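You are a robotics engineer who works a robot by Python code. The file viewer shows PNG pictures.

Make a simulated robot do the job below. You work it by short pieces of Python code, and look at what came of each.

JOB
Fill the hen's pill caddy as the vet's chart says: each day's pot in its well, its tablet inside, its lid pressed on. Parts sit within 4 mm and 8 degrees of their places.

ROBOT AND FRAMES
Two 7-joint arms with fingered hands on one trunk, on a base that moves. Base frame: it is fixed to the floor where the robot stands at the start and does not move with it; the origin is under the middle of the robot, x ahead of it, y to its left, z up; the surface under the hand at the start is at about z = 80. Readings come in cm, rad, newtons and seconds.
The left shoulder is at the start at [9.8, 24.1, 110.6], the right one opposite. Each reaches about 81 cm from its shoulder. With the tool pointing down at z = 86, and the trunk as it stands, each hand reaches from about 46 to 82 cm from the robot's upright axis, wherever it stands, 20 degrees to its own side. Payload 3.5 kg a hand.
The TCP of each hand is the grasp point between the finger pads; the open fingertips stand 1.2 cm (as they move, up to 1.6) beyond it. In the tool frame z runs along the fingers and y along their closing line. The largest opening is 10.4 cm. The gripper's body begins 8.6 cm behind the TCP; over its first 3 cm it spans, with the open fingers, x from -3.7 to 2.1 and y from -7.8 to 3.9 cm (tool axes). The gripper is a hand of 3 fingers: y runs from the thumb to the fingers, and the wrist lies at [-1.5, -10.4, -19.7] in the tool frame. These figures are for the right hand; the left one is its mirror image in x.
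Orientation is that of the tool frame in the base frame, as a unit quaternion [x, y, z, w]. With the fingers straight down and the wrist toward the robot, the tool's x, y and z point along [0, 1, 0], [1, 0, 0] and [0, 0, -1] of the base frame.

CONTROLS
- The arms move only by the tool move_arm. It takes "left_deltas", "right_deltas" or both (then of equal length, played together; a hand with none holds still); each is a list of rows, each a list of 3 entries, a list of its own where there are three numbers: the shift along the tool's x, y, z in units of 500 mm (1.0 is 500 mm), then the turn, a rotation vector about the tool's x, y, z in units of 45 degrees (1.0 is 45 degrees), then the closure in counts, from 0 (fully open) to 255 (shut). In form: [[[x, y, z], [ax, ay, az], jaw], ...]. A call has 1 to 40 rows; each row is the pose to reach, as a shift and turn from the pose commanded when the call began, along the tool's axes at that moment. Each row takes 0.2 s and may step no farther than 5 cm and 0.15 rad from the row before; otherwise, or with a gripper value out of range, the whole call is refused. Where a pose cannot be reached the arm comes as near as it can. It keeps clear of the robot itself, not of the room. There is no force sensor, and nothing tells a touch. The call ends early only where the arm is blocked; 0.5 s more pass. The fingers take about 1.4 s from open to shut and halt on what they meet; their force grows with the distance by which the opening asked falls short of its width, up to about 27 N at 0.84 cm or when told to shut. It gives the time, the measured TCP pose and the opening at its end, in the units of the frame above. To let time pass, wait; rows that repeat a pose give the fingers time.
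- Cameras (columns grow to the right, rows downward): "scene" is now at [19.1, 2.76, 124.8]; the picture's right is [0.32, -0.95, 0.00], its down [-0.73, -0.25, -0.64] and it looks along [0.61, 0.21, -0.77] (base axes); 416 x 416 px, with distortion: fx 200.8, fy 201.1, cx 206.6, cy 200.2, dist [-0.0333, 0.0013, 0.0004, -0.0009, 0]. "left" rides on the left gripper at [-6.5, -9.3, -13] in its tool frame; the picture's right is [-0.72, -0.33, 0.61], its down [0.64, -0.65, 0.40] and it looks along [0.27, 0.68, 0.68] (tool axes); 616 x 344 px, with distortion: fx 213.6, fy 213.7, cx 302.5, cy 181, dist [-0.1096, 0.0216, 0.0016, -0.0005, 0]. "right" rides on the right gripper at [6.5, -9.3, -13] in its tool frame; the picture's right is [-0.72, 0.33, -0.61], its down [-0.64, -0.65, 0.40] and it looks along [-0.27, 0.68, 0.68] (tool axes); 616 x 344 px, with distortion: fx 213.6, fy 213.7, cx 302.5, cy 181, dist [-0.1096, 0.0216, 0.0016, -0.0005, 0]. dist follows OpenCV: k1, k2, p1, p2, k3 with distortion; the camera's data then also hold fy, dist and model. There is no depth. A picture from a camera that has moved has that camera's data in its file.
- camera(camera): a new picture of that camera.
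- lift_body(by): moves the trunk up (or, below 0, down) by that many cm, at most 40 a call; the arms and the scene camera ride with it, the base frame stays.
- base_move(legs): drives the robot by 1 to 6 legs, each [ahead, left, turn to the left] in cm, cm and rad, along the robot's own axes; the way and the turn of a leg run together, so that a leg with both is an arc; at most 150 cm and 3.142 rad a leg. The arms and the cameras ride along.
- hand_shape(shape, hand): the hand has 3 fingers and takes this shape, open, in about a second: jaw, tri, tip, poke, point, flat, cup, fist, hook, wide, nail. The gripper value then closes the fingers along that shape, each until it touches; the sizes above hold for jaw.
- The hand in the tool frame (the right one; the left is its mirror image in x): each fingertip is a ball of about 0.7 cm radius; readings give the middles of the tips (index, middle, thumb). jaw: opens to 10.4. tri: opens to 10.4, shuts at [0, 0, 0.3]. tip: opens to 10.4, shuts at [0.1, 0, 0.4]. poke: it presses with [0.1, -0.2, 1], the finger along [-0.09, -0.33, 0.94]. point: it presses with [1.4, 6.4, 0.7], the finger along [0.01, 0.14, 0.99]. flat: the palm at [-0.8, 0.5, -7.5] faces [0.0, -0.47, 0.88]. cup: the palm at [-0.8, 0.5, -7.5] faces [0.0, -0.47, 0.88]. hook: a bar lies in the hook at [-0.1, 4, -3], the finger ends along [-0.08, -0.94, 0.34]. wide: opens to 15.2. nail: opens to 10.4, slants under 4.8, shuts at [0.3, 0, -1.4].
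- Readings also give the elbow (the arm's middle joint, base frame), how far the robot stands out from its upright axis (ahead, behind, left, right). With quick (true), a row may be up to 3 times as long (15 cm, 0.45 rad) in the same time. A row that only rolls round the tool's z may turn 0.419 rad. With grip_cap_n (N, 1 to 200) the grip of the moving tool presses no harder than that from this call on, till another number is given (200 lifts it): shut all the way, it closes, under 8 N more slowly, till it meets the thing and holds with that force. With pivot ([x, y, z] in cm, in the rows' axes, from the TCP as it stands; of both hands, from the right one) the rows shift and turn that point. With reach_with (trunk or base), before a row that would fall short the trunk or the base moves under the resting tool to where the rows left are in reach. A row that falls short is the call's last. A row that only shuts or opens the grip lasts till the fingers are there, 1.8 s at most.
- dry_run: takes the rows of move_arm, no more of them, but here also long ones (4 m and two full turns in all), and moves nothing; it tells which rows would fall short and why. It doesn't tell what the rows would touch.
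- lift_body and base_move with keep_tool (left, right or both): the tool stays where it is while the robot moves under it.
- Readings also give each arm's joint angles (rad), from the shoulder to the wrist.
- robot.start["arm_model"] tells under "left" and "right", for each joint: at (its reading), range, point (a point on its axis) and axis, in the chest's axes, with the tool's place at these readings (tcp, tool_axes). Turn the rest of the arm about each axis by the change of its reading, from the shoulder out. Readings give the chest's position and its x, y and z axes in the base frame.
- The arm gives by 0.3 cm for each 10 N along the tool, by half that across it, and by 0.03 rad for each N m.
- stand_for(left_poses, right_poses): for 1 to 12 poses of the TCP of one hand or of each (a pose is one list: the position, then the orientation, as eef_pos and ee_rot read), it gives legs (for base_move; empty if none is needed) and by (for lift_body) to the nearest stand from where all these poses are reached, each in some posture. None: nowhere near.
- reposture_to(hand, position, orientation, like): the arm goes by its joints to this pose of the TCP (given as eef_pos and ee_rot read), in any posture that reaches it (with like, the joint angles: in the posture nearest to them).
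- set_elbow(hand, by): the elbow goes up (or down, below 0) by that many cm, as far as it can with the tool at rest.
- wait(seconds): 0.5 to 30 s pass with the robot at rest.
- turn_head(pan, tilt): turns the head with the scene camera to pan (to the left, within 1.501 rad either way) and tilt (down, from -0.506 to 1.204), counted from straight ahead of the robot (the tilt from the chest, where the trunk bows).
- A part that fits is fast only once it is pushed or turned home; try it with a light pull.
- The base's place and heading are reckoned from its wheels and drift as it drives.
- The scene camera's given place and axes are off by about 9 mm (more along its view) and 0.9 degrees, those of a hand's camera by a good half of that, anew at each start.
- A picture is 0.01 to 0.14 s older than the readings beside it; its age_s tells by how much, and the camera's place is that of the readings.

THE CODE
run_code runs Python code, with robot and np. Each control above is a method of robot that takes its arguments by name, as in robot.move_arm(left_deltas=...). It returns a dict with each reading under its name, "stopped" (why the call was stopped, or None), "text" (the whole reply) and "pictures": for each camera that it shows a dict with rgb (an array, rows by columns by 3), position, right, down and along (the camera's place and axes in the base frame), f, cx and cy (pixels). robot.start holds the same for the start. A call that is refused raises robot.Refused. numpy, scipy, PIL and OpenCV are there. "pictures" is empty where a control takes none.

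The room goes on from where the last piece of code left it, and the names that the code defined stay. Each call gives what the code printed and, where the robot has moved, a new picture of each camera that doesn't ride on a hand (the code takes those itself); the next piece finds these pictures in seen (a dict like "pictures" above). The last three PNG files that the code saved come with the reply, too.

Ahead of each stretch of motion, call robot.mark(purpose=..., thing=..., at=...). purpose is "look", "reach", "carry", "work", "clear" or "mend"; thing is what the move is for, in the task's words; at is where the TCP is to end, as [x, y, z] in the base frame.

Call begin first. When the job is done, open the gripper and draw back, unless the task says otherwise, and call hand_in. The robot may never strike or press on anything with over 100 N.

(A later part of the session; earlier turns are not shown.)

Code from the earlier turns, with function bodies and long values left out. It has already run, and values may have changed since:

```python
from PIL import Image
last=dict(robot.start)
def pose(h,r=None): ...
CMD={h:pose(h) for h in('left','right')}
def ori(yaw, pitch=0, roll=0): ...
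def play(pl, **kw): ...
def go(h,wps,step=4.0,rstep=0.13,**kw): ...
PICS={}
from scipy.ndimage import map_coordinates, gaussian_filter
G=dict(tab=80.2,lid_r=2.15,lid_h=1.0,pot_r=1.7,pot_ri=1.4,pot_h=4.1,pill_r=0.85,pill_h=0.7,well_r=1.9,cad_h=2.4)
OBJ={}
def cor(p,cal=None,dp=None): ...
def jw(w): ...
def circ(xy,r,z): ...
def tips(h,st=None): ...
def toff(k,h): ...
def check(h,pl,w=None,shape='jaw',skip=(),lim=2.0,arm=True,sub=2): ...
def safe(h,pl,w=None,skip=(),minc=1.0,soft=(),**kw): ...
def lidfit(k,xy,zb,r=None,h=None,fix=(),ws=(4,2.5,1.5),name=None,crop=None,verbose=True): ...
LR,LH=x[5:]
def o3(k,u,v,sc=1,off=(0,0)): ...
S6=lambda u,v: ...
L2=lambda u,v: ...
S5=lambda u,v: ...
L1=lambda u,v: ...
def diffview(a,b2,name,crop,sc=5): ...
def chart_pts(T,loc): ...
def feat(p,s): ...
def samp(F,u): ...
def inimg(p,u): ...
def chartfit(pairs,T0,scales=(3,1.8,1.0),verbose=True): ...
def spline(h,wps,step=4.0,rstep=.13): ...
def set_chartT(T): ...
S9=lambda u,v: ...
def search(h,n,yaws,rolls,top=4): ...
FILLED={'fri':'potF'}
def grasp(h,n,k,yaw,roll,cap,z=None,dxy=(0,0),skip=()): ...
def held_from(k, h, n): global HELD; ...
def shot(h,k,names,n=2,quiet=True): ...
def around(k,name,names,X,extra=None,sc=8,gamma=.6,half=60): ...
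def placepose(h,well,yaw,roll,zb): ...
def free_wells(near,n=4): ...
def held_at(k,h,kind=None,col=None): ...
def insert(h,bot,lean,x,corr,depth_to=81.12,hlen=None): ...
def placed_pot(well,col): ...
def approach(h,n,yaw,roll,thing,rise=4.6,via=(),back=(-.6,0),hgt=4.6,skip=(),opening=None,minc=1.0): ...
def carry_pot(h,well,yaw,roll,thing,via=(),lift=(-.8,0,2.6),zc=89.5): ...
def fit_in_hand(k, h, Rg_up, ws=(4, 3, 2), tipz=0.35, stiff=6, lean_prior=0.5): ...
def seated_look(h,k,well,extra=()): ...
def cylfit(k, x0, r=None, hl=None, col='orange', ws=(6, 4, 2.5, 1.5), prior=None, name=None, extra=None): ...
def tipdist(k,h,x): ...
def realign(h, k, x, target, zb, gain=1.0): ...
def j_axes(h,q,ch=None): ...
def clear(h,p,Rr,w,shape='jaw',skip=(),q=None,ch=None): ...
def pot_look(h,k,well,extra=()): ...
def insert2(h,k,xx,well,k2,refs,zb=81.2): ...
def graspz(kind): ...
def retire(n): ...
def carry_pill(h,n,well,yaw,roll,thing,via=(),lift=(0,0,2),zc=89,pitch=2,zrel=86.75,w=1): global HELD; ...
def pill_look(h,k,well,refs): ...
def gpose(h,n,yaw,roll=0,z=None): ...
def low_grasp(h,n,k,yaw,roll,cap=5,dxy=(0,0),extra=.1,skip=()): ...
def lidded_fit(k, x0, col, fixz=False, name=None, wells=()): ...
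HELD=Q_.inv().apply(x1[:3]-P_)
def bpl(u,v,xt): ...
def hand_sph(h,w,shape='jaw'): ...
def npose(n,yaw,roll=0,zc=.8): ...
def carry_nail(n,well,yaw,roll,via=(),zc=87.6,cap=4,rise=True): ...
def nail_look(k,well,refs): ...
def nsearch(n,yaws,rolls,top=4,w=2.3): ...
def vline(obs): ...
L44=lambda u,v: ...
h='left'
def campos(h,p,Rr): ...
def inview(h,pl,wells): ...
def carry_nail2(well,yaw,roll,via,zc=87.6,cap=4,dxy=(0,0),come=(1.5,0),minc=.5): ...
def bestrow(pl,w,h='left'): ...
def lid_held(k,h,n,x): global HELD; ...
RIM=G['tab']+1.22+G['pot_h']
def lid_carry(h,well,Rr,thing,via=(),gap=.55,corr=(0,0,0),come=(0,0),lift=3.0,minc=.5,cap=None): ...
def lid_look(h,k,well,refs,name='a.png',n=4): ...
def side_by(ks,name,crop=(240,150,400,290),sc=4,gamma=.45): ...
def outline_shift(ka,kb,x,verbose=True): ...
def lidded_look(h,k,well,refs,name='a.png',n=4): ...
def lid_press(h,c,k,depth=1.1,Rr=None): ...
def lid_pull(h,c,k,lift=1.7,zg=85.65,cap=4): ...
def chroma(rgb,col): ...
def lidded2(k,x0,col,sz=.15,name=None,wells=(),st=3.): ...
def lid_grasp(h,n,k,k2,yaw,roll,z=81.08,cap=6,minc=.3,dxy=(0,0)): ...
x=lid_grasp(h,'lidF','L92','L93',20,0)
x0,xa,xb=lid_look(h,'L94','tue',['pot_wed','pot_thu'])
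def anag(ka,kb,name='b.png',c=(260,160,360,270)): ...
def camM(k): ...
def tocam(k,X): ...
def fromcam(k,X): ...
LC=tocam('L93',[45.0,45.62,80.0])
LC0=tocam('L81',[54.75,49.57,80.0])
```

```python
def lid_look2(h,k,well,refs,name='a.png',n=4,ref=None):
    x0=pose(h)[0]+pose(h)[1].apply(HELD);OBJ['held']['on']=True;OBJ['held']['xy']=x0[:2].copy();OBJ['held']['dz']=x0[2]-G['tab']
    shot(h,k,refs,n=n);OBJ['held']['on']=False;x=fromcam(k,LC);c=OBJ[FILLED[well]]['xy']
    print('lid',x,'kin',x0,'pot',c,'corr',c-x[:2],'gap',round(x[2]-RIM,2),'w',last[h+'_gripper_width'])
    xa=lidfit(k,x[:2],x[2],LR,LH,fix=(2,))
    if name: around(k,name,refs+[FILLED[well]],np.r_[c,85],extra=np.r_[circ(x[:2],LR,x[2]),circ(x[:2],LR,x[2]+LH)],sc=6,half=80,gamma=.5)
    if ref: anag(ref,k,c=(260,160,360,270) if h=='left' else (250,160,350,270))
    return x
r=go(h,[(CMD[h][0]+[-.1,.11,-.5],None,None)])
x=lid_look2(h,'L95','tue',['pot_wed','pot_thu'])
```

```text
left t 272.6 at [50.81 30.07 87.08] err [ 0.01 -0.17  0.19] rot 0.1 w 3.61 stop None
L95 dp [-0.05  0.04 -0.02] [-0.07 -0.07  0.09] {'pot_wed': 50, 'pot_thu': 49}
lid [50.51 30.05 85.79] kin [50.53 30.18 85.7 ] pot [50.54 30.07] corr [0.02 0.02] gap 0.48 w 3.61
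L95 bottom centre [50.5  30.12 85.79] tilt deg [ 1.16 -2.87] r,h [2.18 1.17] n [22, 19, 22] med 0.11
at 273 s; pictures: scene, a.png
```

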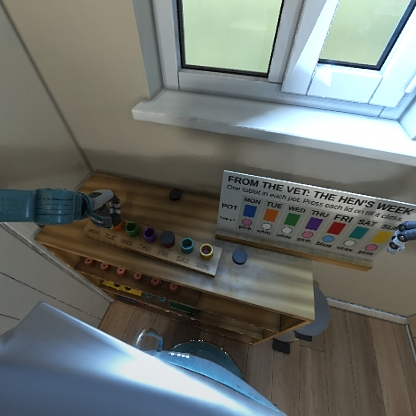

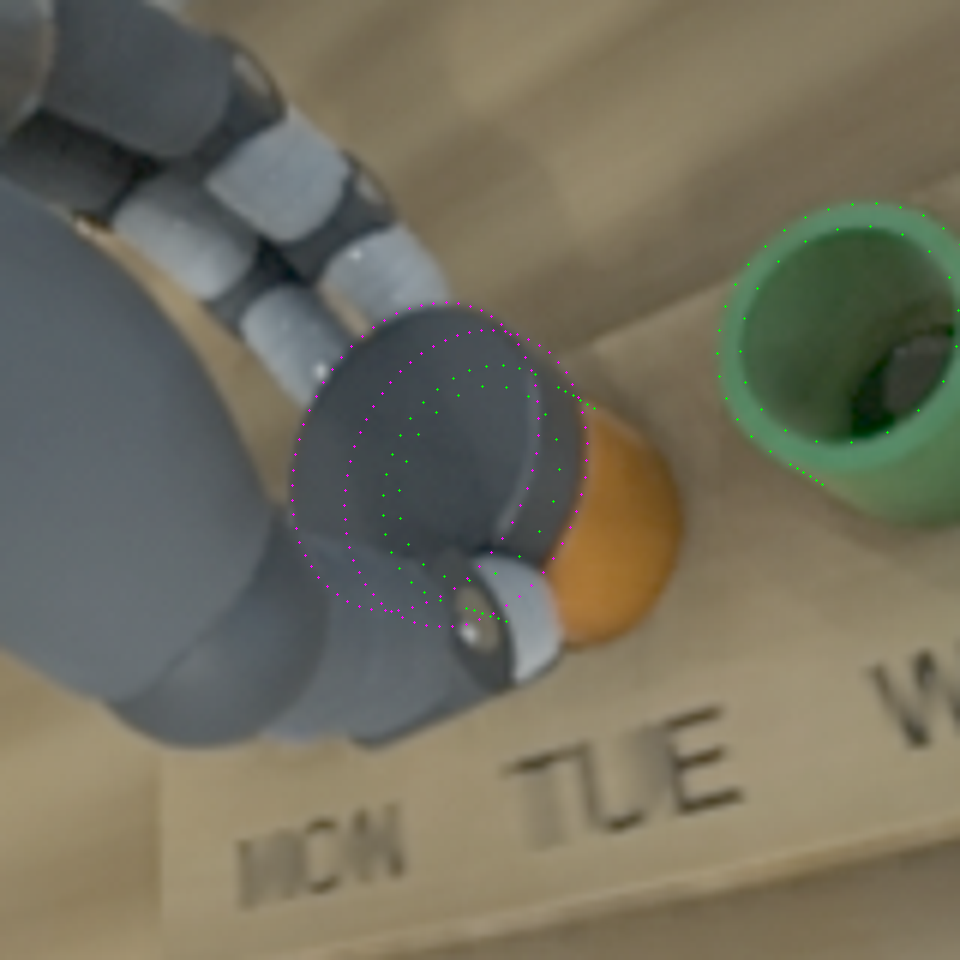

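```python
r=go(h,[(CMD[h][0]+[0,0,-.9],None,None,.45)])
x=lid_look2(h,'L96','tue',['pot_wed','pot_thu'],ref='L95')
```

```text
left t 273.3 at [50.79 30.14 86.05] err [-0.01 -0.1   0.06] rot 0.1 w 3.68 stop None
L96 dp [ 0.01 -0.01 -0.03] [-0.04  0.03  0.01] {'pot_wed': 50, 'pot_thu': 47}
lid [50.49 30.17 84.8 ] kin [50.51 30.25 84.67] pot [50.54 30.07] corr [ 0.05 -0.09] gap -0.51 w 3.68
L96 bottom centre [50.47 30.22 84.8 ] tilt deg [ 1.31 -2.98] r,h [2.18 1.17] n [22, 18, 21] med 0.12
at 273 s; pictures: scene, a.png, b.png
```

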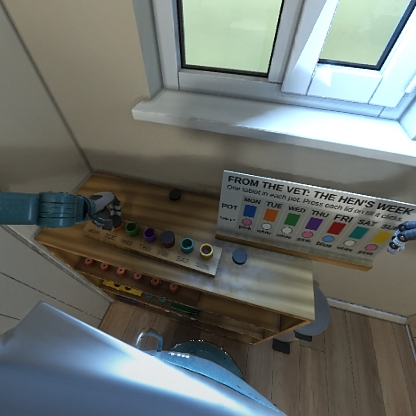

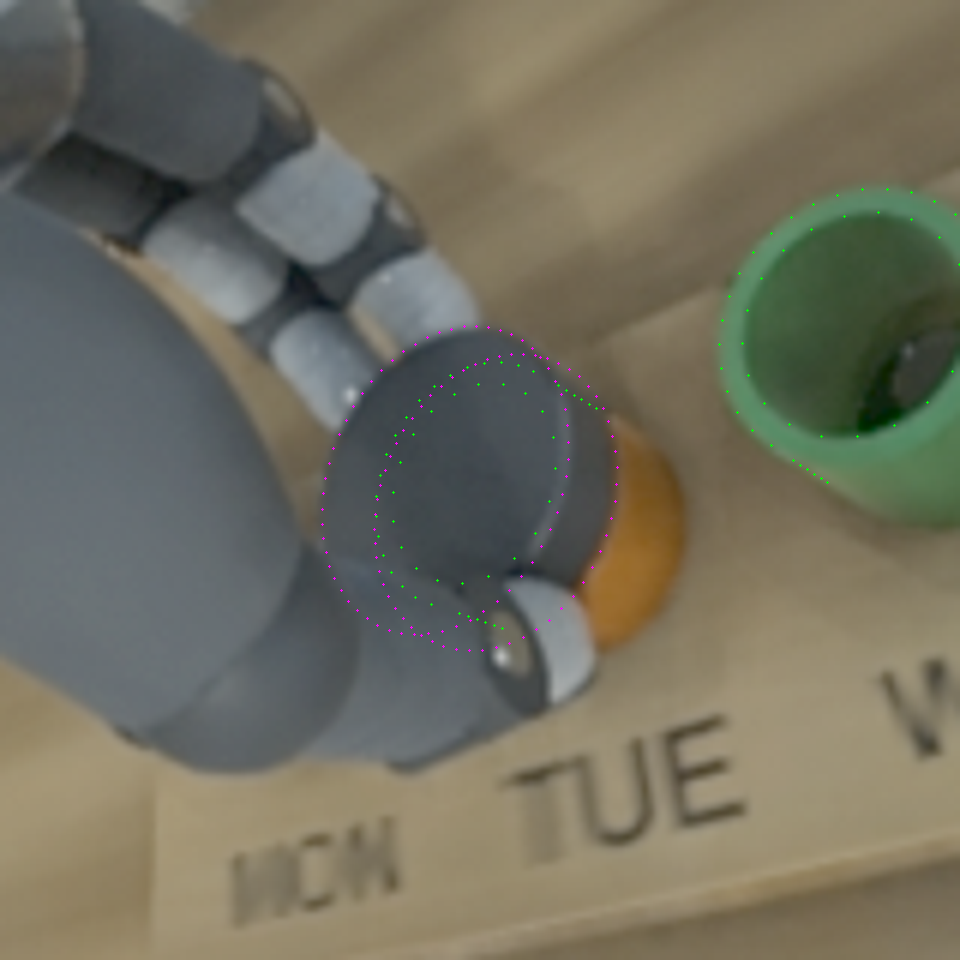

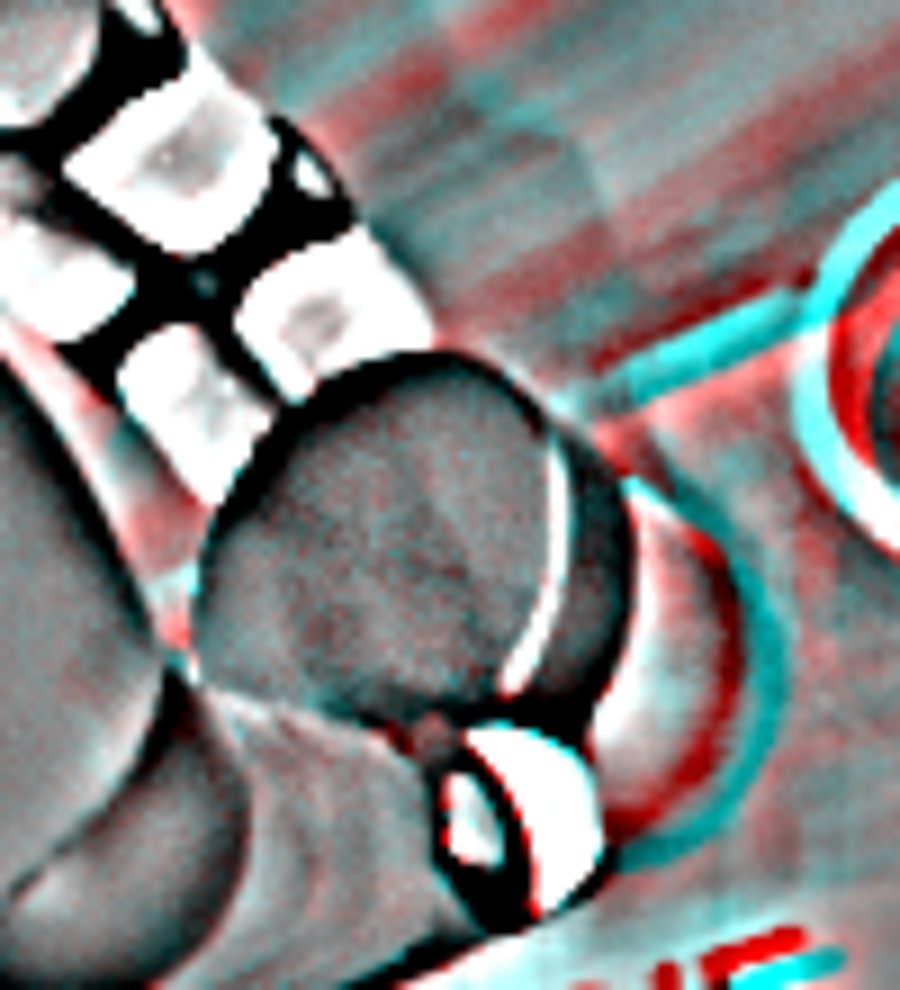

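```python
robot.mark(purpose='work',thing='lid (Tuesday)',at=[50.4,30,86.9])
r=go(h,[(CMD[h][0]+[0,0,-.15],None,None),(None,None,jw(5.3))])
r=go(h,[(np.r_[CMD[h][0][:2],87.55],None,None,1.0)])
xa,xb=lidded_look(h,'L97','tue',['pot_wed','pot_thu'])
```

```text
left t 274.6 at [50.79 30.02 85.85] err [-0.01 -0.22  0.01] rot 0.1 w 5.13 stop None
left t 275.4 at [50.79 30.08 87.57] err [-0.01 -0.16  0.02] rot 0.1 w 5.14 stop None
L97 dp [ 0.02 -0.02  0.04] [ 0.01 -0.    0.02] {'pot_wed': 51, 'pot_thu': 49}
L97 bottom centre [50.43 30.13 84.57] tilt deg [ 0.84 -0.36] r,h [2.18 1.12] n [26, 20, 26] med 0.12
L97 bottom centre [50.58 30.25 84.3 ] tilt deg [-0.04 -0.91] r,h [2.18 1.17] n [27, 20, 27] med 0.12
pot [50.54 30.07] well [50.45 30.12] toff [ 0.03 -0.18 -0.01]
at 275 s; pictures: scene, a.png
```

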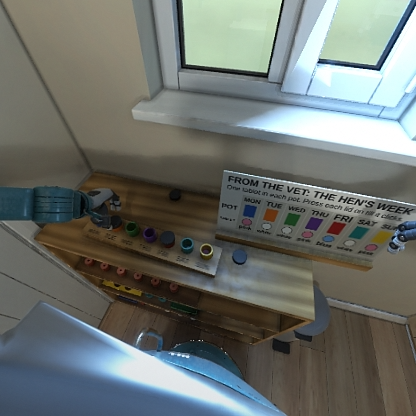

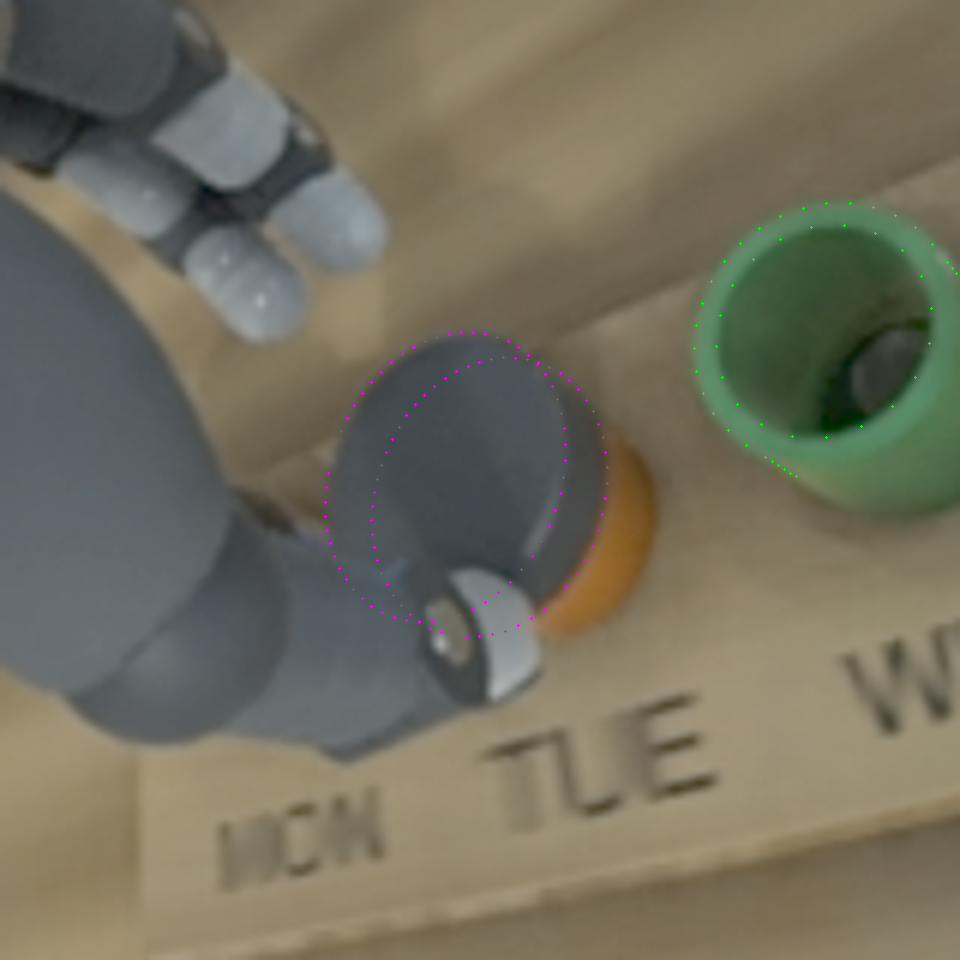

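```python
def lid_press(h,c,k,depth=1.1,Rr=None):
    s=1 if h=='left' else -1;Rr=Rr or CMD[h][1];t=toff(k,h)
    p=np.r_[c,86.9]-Rr.apply([.17*s,.1,0])*[1,1,0]-t*[1,1,0]
    r=go(h,[(p+[0,0,.55],Rr,jw(3)),(None,None,jw(.3)),(p,None,None),(p-[0,0,depth*.5],None,None),(p-[0,0,depth],None,None),(None,None,None)],grip_cap_n=200);print(r[h+'_fingertips'],tips(h).mean(0));return p
def lid_pull(h,c,k,lift=1.7,zg=85.65,cap=4):
    s=1 if h=='left' else -1;Rr=CMD[h][1];t=toff(k,h);p0=CMD[h][0]
    p=np.r_[c,zg]-Rr.apply([.25*s,-.25,0])*[1,1,0]-t*[1,1,0]
    r=go(h,[(np.r_[p0[:2],87.3],None,None,.9),(None,None,jw(5.4)),(p+[0,0,1.1],None,None),(p,None,None,.6)]);r=go(h,[(None,None,255)],grip_cap_n=cap);a=pose(h)[0]
    r=go(h,[(p+[0,0,lift],None,None,.6)]);print('rose',pose(h)[0]-a);return p,a
c=[50.5,30.15];p=lid_press(h,c,'L97')
shot(h,'L98',[],n=2);around('L98','b.png',[],np.r_[c,84.5],sc=5,half=70,gamma=.5)
pg,pa=lid_pull(h,c,'L97')
shot(h,'L99',['pot_wed','pot_thu'],n=4)
x=lidded2('L99',[c[0],c[1],G['tab']+1.22+1.55,0,0],'orange',name='a.png',wells=['tue']);print(OBJ['tue']['xy'],toff('L99',h))
```

```text
left t 278.5 at [50.52 29.82 86.85] err [ 0.11 -0.32  1.05] rot 0.6 w 0.47 stop None
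[[-0.5, 0.73, 0.33], [1.15, 0.78, 0.32], [0.09, -0.58, 0.18]] [50.78 30.13 86.58]
left t 281.1 at [50.29 29.89 85.76] err [-0.09 -0.14  0.11] rot 0.1 w 5.32 stop None
left t 282.3 at [50.3  29.86 85.73] err [-0.08 -0.17  0.08] rot 0.1 w 4.0 stop None
left t 283.3 at [50.44 29.87 87.56] err [ 0.06 -0.16  0.21] rot 0.1 w 3.8 stop None
rose [0.14 0.01 1.83]
L99 dp [-0.03  0.05  0.07] [-0.12 -0.09  0.02] {'pot_wed': 50, 'pot_thu': 48}
pot bottom [50.44 30.01 82.74] tilt [-2.57  0.76] top [50.24 30.07 87.31] n 35 35 med 0.12
[50.45 30.12] [ 0.05 -0.04  0.17]
at 283 s; pictures: scene, b.png, a.png
```

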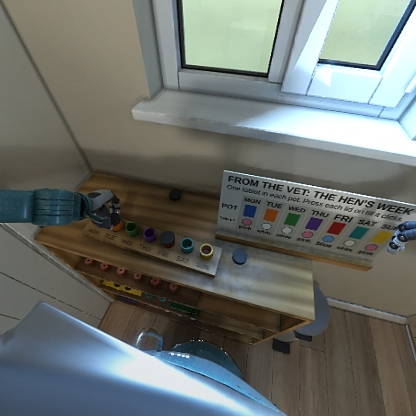

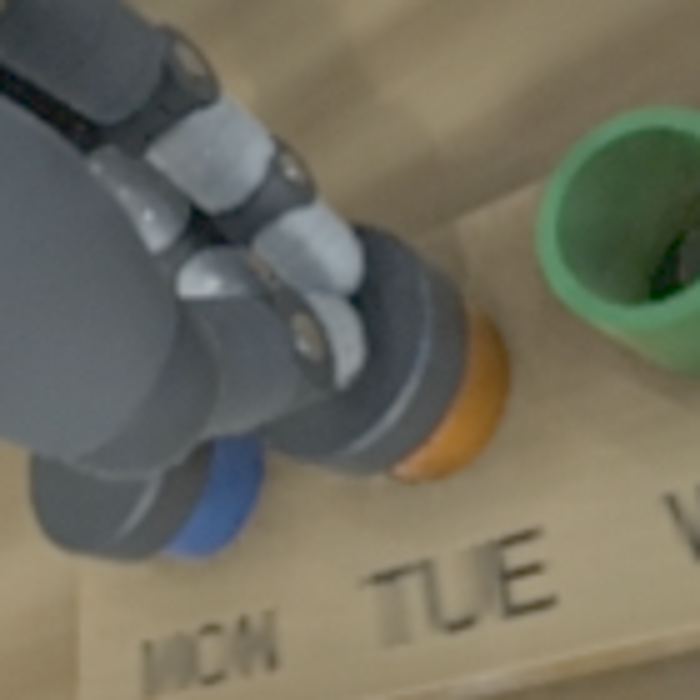

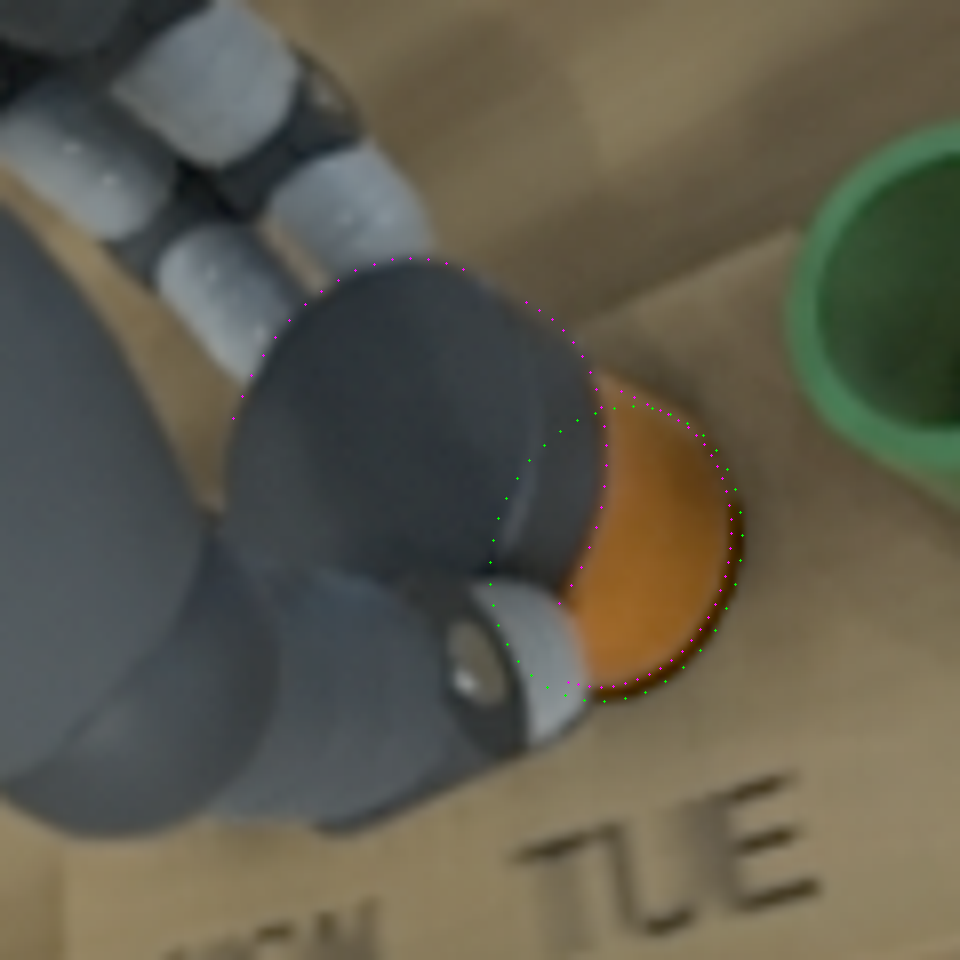

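```python
r=go(h,[(pg+[.04,.1,1.45],None,None),(pg+[.04,.1,.7],None,None,.4)])
shot(h,'L100',['pot_wed','pot_thu'],n=3);around('L100','a.png',['tue'],[50.5,30.1,84.5],sc=6,half=80,gamma=.5);anag('L99','L100')
```

```text
left t 284.4 at [50.41 29.96 86.42] err [-0.01 -0.17  0.07] rot 0.1 w 3.8 stop None
L100 dp [-0.03 -0.02  0.04] [-0.03 -0.07 -0.01] {'pot_wed': 52, 'pot_thu': 47}
at 284 s; pictures: scene, a.png, b.png
```

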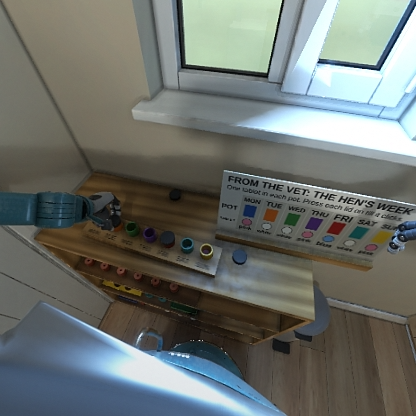

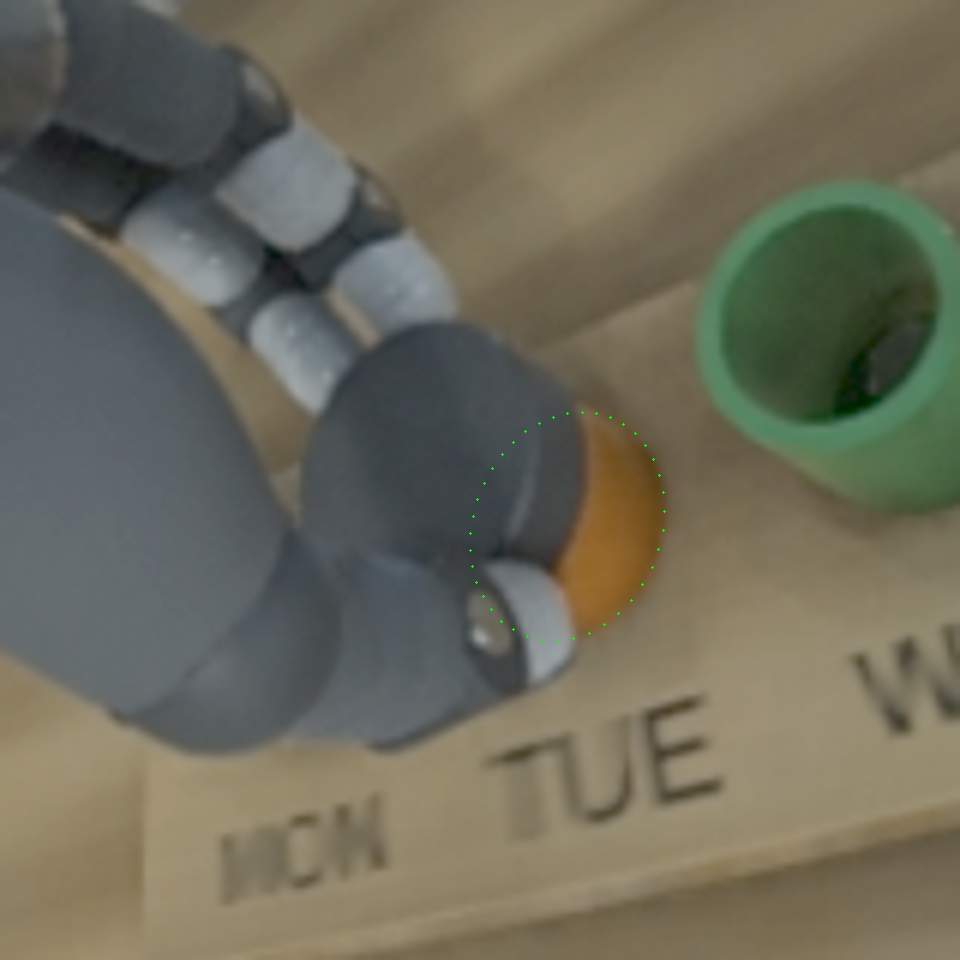

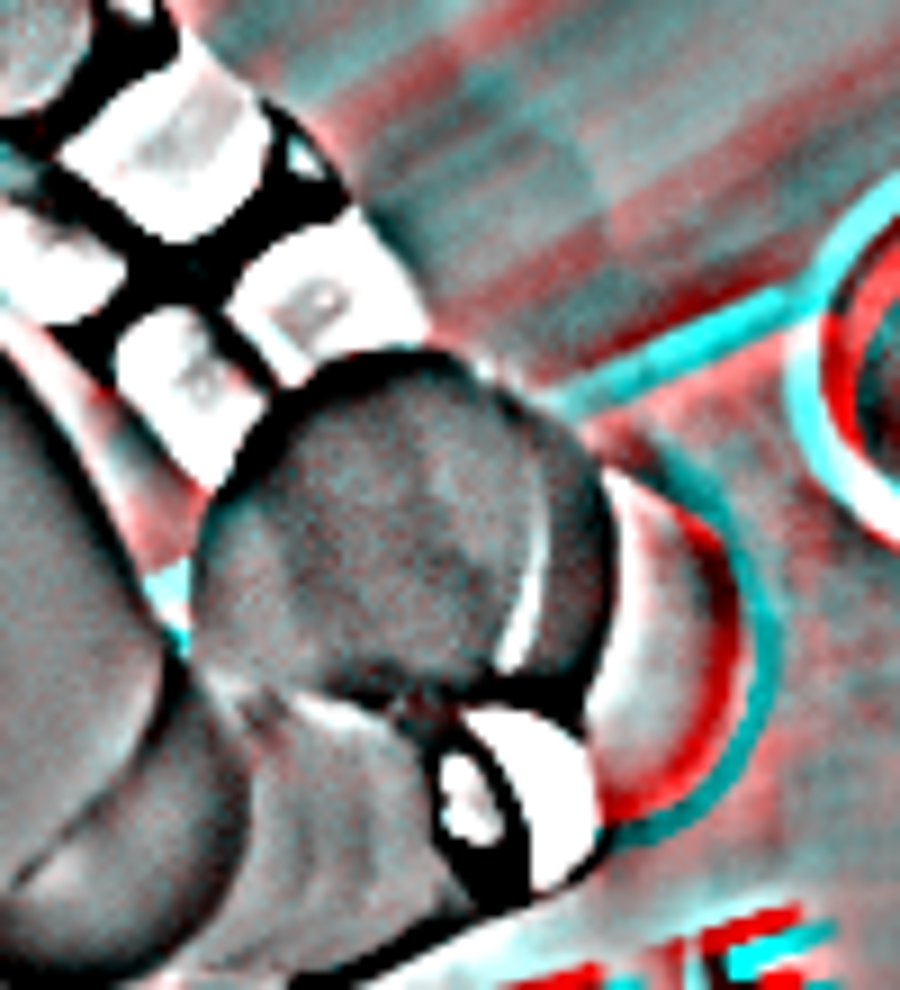

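```python
r=go(h,[(pg+[.08,.1,.08],None,None,.4)])
robot.mark(purpose='clear',thing='lid (Tuesday)',at=list(pg+[0,0,2.4]))
r=go(h,[(None,None,jw(5.5))])
OBJ['lid_tue']={'kind':'lid','xy':np.array([50.45,30.12]),'dz':4.55}
for yaw,roll in [(-80,5),(-72,6),(-64,7),(-56,8),(-45,8),(-30,10)]:
    g,Rg=gpose(h,'lidG',yaw,roll,z=81.15);pre=g+[-.3,0,3.0]
    pl=spline(h,[(CMD[h][0]+[0,0,2.4],None,None,1.5),([58,25,88.5],ori((yaw+12)/2,1.2,roll/2)),(pre+[-2,.5,2],Rg,None,2.5),(pre,Rg,None,1.5),(g,Rg,None,1.5)])
    print(yaw,roll);check(h,pl,skip=['table','lidG','lid_tue','pot_tue'],lim=3)
```

```text
left t 285.2 at [50.51 29.86 85.79] err [ 0.05 -0.27  0.06] rot 0.1 w 3.8 stop None
left t 286.6 at [50.52 29.87 85.8 ] err [ 0.06 -0.26  0.07] rot 0.1 w 5.23 stop None
-80 5
left 20 rows; ikerr 0.01 q [ 1.14  0.7  -1.32  0.9   2.   -0.94 -1.45] {'wall': (1.1, 'palm', 19), 'sill': (1.2, 'j6', 15), 'lid_mon': (2.1, 'finger', 0), 'caddy': (2.3, 'thumb', 0), 'pot_mon': (2.4, 'finger', 0), 'pot_wed': (2.7, 'thumb', 4)}
-72 6
left 19 rows; ikerr 0.01 q [ 1.13  0.77 -1.36  1.05  1.93 -0.79 -1.23] {'wall': (0.9, 'finger', 18), 'lid_mon': (2.1, 'finger', 0), 'caddy': (2.3, 'thumb', 0), 'pot_mon': (2.4, 'finger', 0), 'sill': (2.6, 'j6', 15), 'pot_wed': (2.6, 'thumb', 4)}
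-64 7
left 18 rows; ikerr 0.01 q [ 1.14  0.82 -1.42  1.18  1.81 -0.64 -0.98] {'wall': (0.5, 'finger', 16), 'lid_mon': (2.1, 'finger', 0), 'caddy': (2.3, 'thumb', 0), 'pot_mon': (2.4, 'finger', 0), 'pot_wed': (2.5, 'thumb', 4)}
-56 8
left 17 rows; ikerr 0.01 q [ 1.19  0.85 -1.53  1.28  1.62 -0.51 -0.64] {'wall': (0.1, 'finger', 15), 'lid_mon': (2.1, 'finger', 0), 'caddy': (2.3, 'thumb', 0), 'pot_wed': (2.4, 'thumb', 4), 'pot_mon': (2.4, 'finger', 0)}
-45 8
left 16 rows; ikerr 0.0 q [ 1.24  0.87 -1.63  1.37  1.24 -0.45 -0.07] {'wall': (-0.5, 'finger', 15), 'lid_mon': (2.1, 'finger', 0), 'caddy': (2.3, 'thumb', 0), 'pot_wed': (2.3, 'thumb', 4), 'pot_mon': (2.4, 'finger', 0)}
-30 10
left 15 rows; ikerr 0.0 q [ 1.19  0.86 -1.58  1.48  0.72 -0.62  0.59] {'wall': (-1.0, 'finger', 14), 'lid_mon': (2.1, 'finger', 0), 'pot_wed': (2.2, 'thumb', 3), 'caddy': (2.3, 'thumb', 0), 'pot_mon': (2.4, 'finger', 0)}
at 287 s; pictures: scene
```

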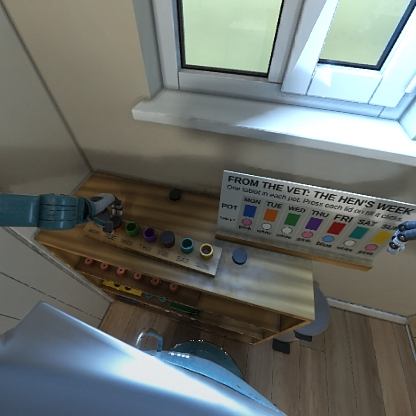

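```python
yaw,roll=-72,7
g,Rg=gpose(h,'lidG',yaw,roll,z=81.15);pre=g+[-.3,0,3.0]
pl=spline(h,[(CMD[h][0]+[0,0,2.4],None,None,1.5),([58,25,88.5],ori((yaw+12)/2,1.2,roll/2)),(pre+[-2,.5,2],Rg,None,2.5),(pre,Rg,None,1.5)])
check(h,pl,skip=['table'],lim=3)
robot.mark(purpose='reach',thing='lid (Wednesday)',at=list(g))
r=play({h:pl[:3]});xa,xb=lidded_look(h,'L101','tue',['pot_wed','pot_thu'],name='b.png')
r=safe(h,pl[3:],skip=['table'],minc=.9);print(r['left_joint angles'])
shot(h,'L102',['lidG']);print(toff('L102',h),OBJ['lidG']['xy'])
around('L102','a.png',['lidG'],[69,17.3,80.5],sc=5,half=100)
```

```text
left 17 rows; ikerr 0.01 q [ 1.18  0.84 -1.39  1.19  1.89 -0.78 -1.13] {'lid_tue': (0.5, 'thumb', 0), 'pot_tue': (1.0, 'finger', 0), 'wall': (1.3, 'finger', 16), 'lid_mon': (2.1, 'finger', 0), 'caddy': (2.3, 'thumb', 0), 'lidG': (2.3, 'thumb', 16), 'pot_mon': (2.4, 'finger', 0), 'pot_wed': (2.6, 'thumb', 4), 'sill': (2.7, 'j6', 16)}
left t 288.3 at [51.23 29.36 88.17] err [-0.07 -0.2  -0.  ] rot 0.2 w 5.23 stop None
L101 dp [0.05 0.02 0.04] [-0.07  0.05  0.03] {'pot_wed': 50, 'pot_thu': 49}
L101 bottom centre [50.26 30.06 84.57] tilt deg [ 2.32 -1.35] r,h [2.18 1.17] n [21, 18, 31] med 0.21
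L101 bottom centre [50.35 30.1  84.44] tilt deg [ 1.02 -0.59] r,h [2.18 1.17] n [21, 18, 31] med 0.23
pot [50.54 30.07] well [50.45 30.12] toff [-0.09 -0.21 -0.08]
left 14 rows; ikerr 0.01 q [ 1.18  0.84 -1.38  1.19  1.88 -0.78 -1.13] {'wall': (1.3, 'finger', 13), 'lid_tue': (1.3, 'thumb', 0), 'pot_tue': (1.7, 'thumb', 0)}
left t 291.5 at [68.27 16.86 84.23] err [-0.2  -0.34  0.01] rot 0.4 w 5.23 stop None
[1.236, 0.834, -1.489, 1.182, 1.96, -0.737, -1.145]
L102 dp [0.01 0.01 0.02] [-0.01  0.03 -0.  ] {'lidG': 25}
[-0.2  -0.35 -0.02] [69.02 17.28]
at 292 s; pictures: scene, b.png, a.png
```

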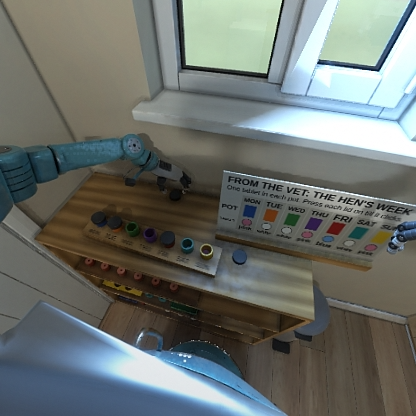

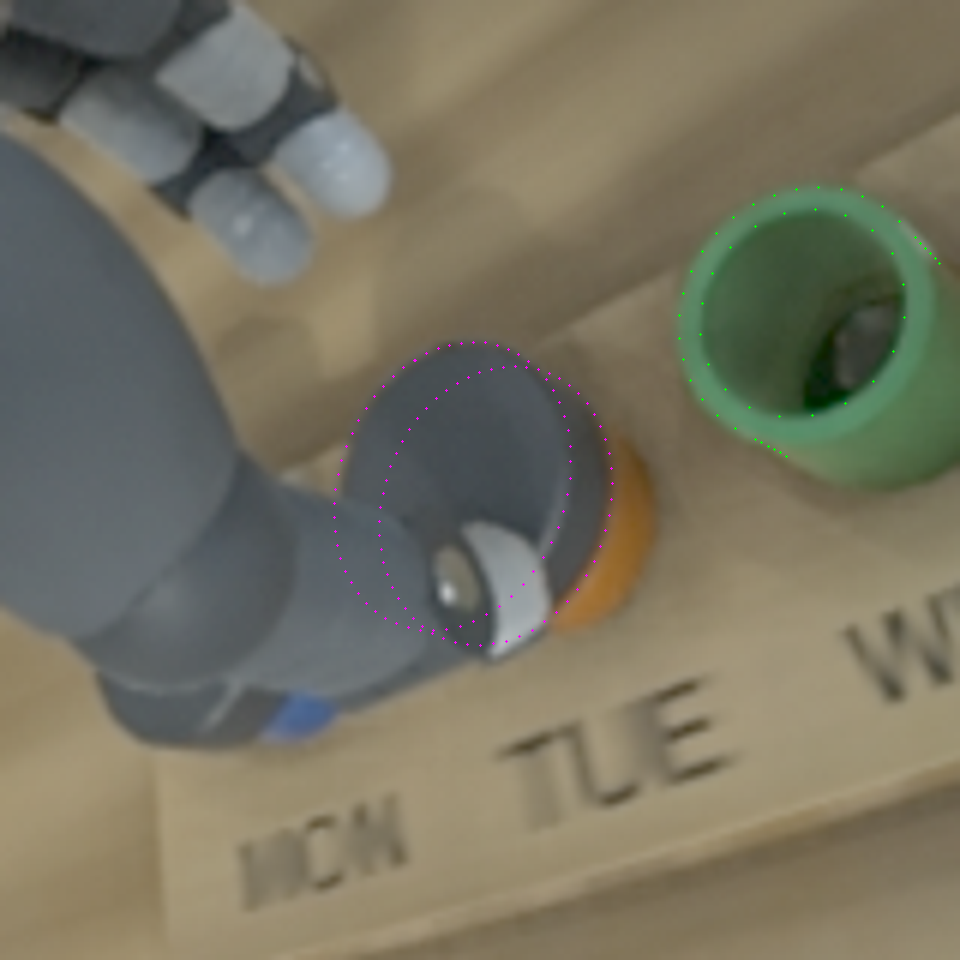

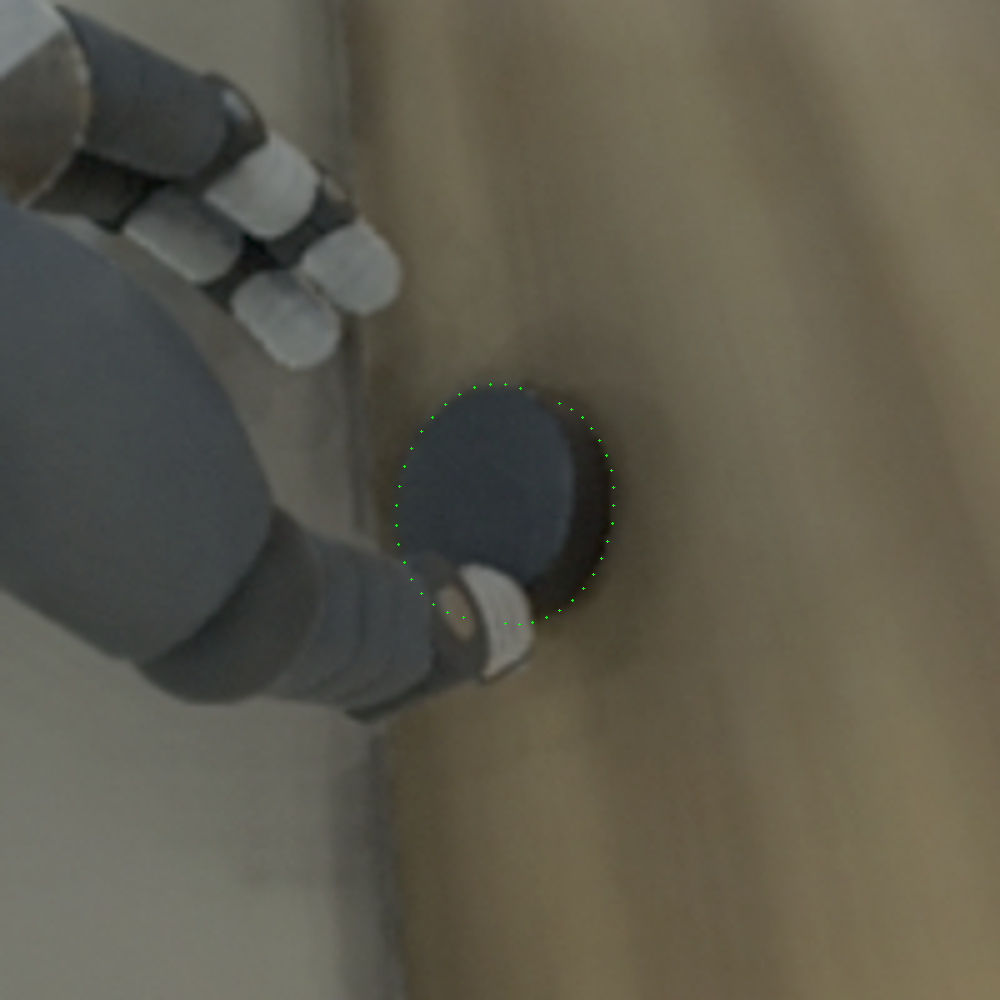

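```python
x=lid_grasp(h,'lidG','L102','L103',-72,7,z=81.1,dxy=(-.06,-.08))
```

```text
left 3 rows; ikerr 0.0 q [ 1.17  0.78 -1.46  1.06  2.01 -0.73 -1.27] {'wall': (0.9, 'finger', 0)}
left t 292.5 at [68.75 17.26 81.26] err [-0.16 -0.21  0.09] rot 0.3 w 5.27 stop None
[[69.22 13.79 80.87]
 [70.91 14.35 81.04]
 [67.71 20.64 80.92]]
left t 293.8 at [68.85 17.29 81.29] err [-0.06 -0.18  0.12] rot 0.2 w 3.57 stop None
[[-0.6, 2.38, 0.36], [1.11, 2.4, 0.43], [-0.02, -2.93, 0.35]]
L103 bottom centre [68.39 18.12 80.67] tilt deg [ 0.99 -2.42] r,h [2.18 1.17] n [20, 23, 24] med 0.28
L103 bottom centre [68.92 17.65 79.95] tilt deg [-0.02 -0.09] r,h [2.18 1.25] n [21, 18, 19] med 0.16
L103 bottom centre [68.92 17.67 79.95] tilt deg [-0.69 -1.26] r,h [2.18 1.26] n [21, 18, 20] med 0.16
[68.85 17.29 81.29] [ 0.03 -0.37  1.34]
at 294 s; pictures: scene, a.png
```

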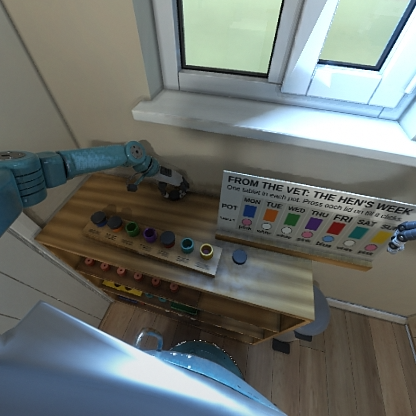

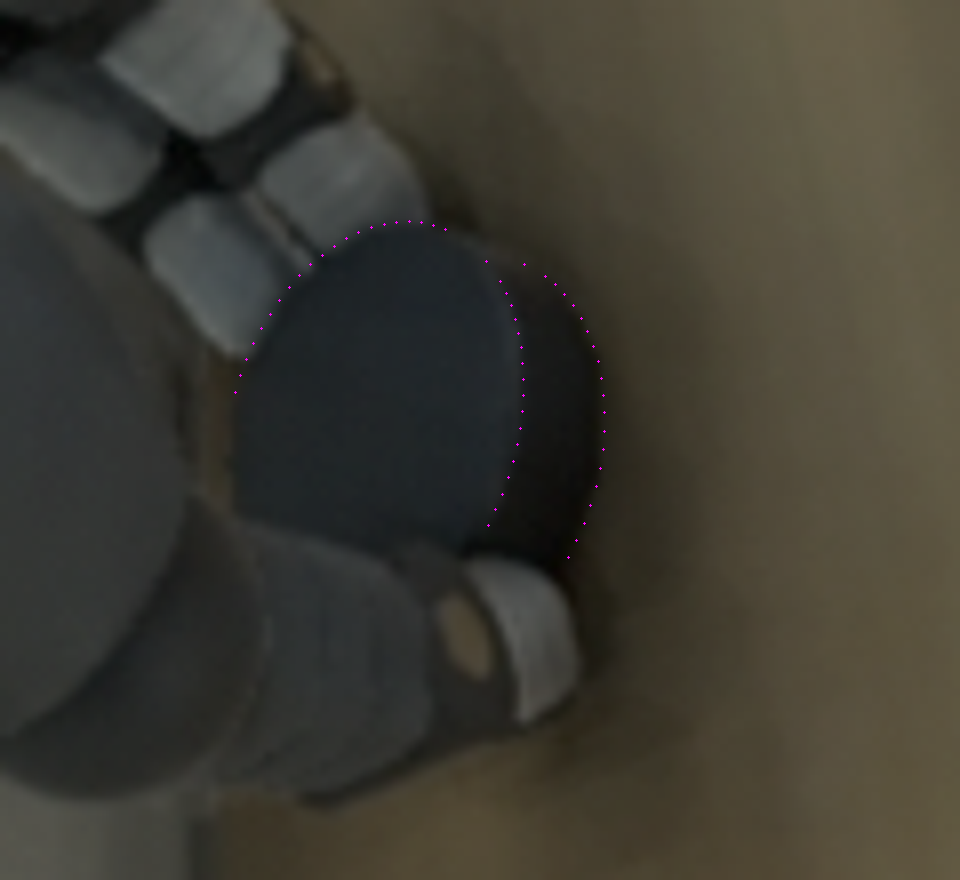

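```python
lid_held('L103',h,'lidG',x);LC=tocam('L103',[68.89,17.68,80.0])
res=lid_carry(h,'wed',ori(0,1.2,7),'lid (Wednesday)',via=[([64,19,87.5],ori(-58,1.2,7)),([55,23,88.8],ori(-15,1.2,7))],corr=(0,-.15,0.1),come=(1,0),gap=.8)
x=lid_look2(h,'L104','wed',['pot_thu','pot_sat'],ref='L103')
xb=lidfit('L104',x[:2],x[2],LR,LH,fix=())
```

```text
HELD [ 0.03 -0.37  1.34]
left 15 rows; ikerr 0.01 q [ 1.    1.36 -1.53  2.35  0.29 -1.18  1.42] {'wall': (1.0, 'finger', 0), 'pot_wed': (1.0, 'thumb', 14)}
left t 297.4 at [50.32 23.91 87.45] err [-0.02 -0.29  0.1 ] rot 0.3 w 3.61 stop None
[[-0.62, 2.32, 0.42], [1.2, 2.24, 0.4], [0.06, -2.89, 0.3]] [1.129, 1.354, -1.665, 2.36, 0.291, -1.194, 1.454]
L104 dp [-0.08 -0.   -0.01] [-0.03 -0.09 -0.04] {'pot_thu': 48, 'pot_sat': 42}
lid [49.96 24.1  86.11] kin [49.98 24.11 86.12] pot [50.   24.24] corr [0.04 0.14] gap 0.8 w 3.61
L104 bottom centre [50.   24.24 86.11] tilt deg [ 1.82 -2.77] r,h [2.18 1.17] n [20, 19, 20] med 0.13
L104 bottom centre [48.75 23.49 87.48] tilt deg [ 6.38 -2.94] r,h [2.18 1.17] n [19, 22, 24] med 0.33
at 297 s; pictures: scene, a.png, b.png
```

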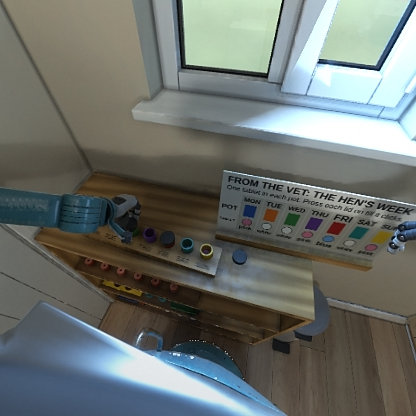

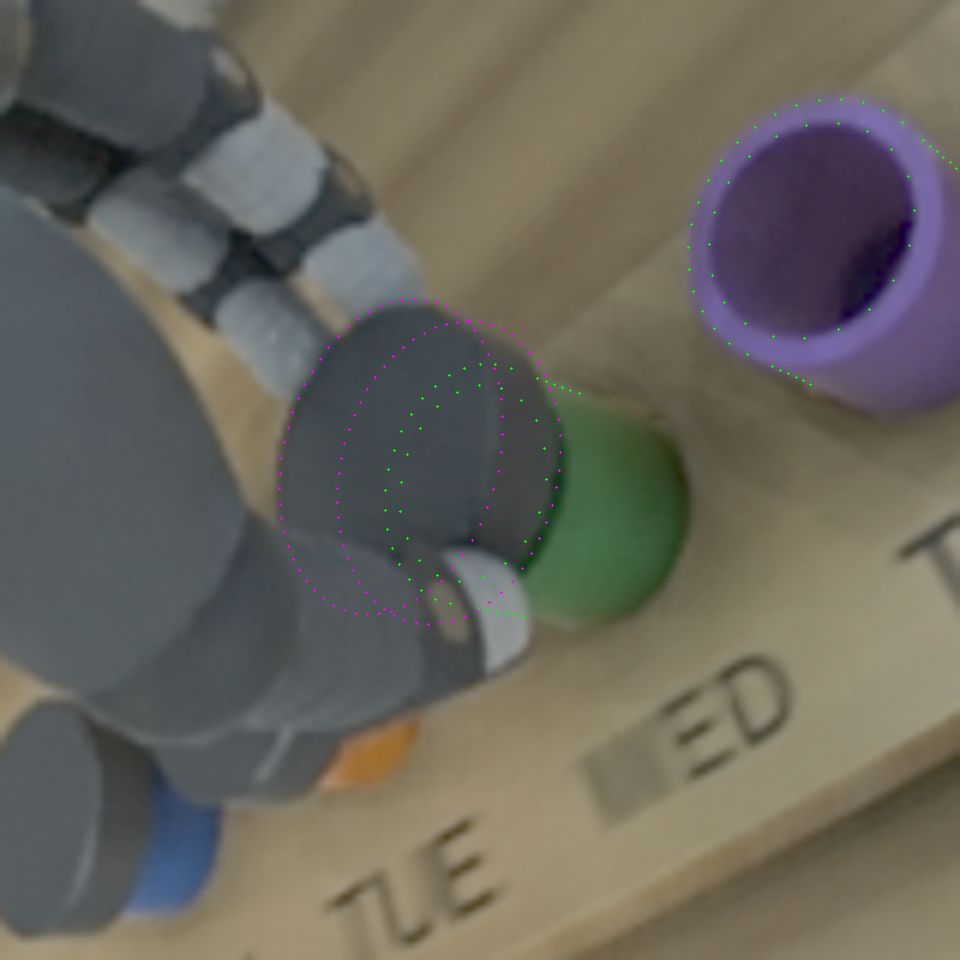

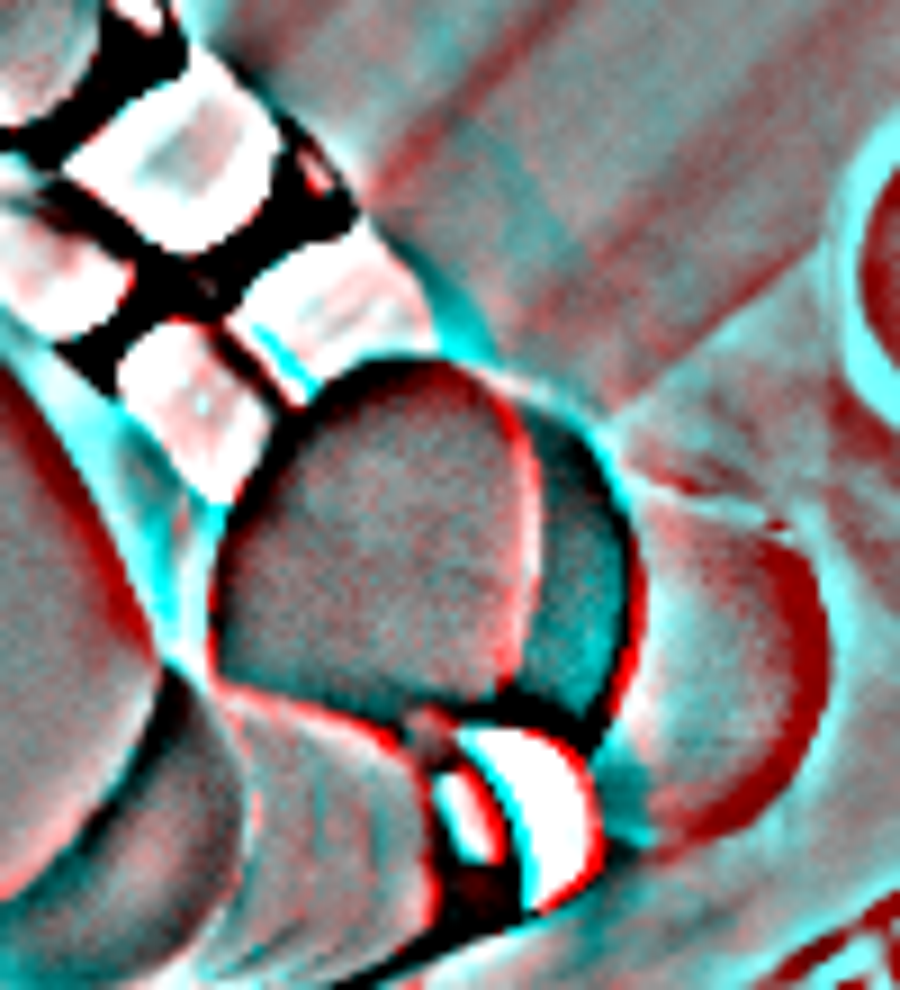

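```python
LC=tocam('L104',[49.97,24.18,86.11])
r=go(h,[(CMD[h][0]+[.02,-.03,-.45],None,None)])
x=lid_look2(h,'L105','wed',['pot_thu','pot_sat'])
```

```text
left t 298.0 at [50.37 23.9  86.83] err [ 0.01 -0.27 -0.07] rot 0.2 w 3.63 stop None
L105 dp [ 0.09  0.03 -0.04] [-0.04  0.14  0.06] {'pot_thu': 46, 'pot_sat': 43}
lid [49.98 24.13 85.63] kin [50.03 24.1  85.49] pot [50.   24.24] corr [0.02 0.11] gap 0.32 w 3.63
L105 bottom centre [50.01 24.13 85.63] tilt deg [ 1.3 -2.5] r,h [2.18 1.17] n [20, 17, 22] med 0.14
at 298 s; pictures: scene, a.png
```

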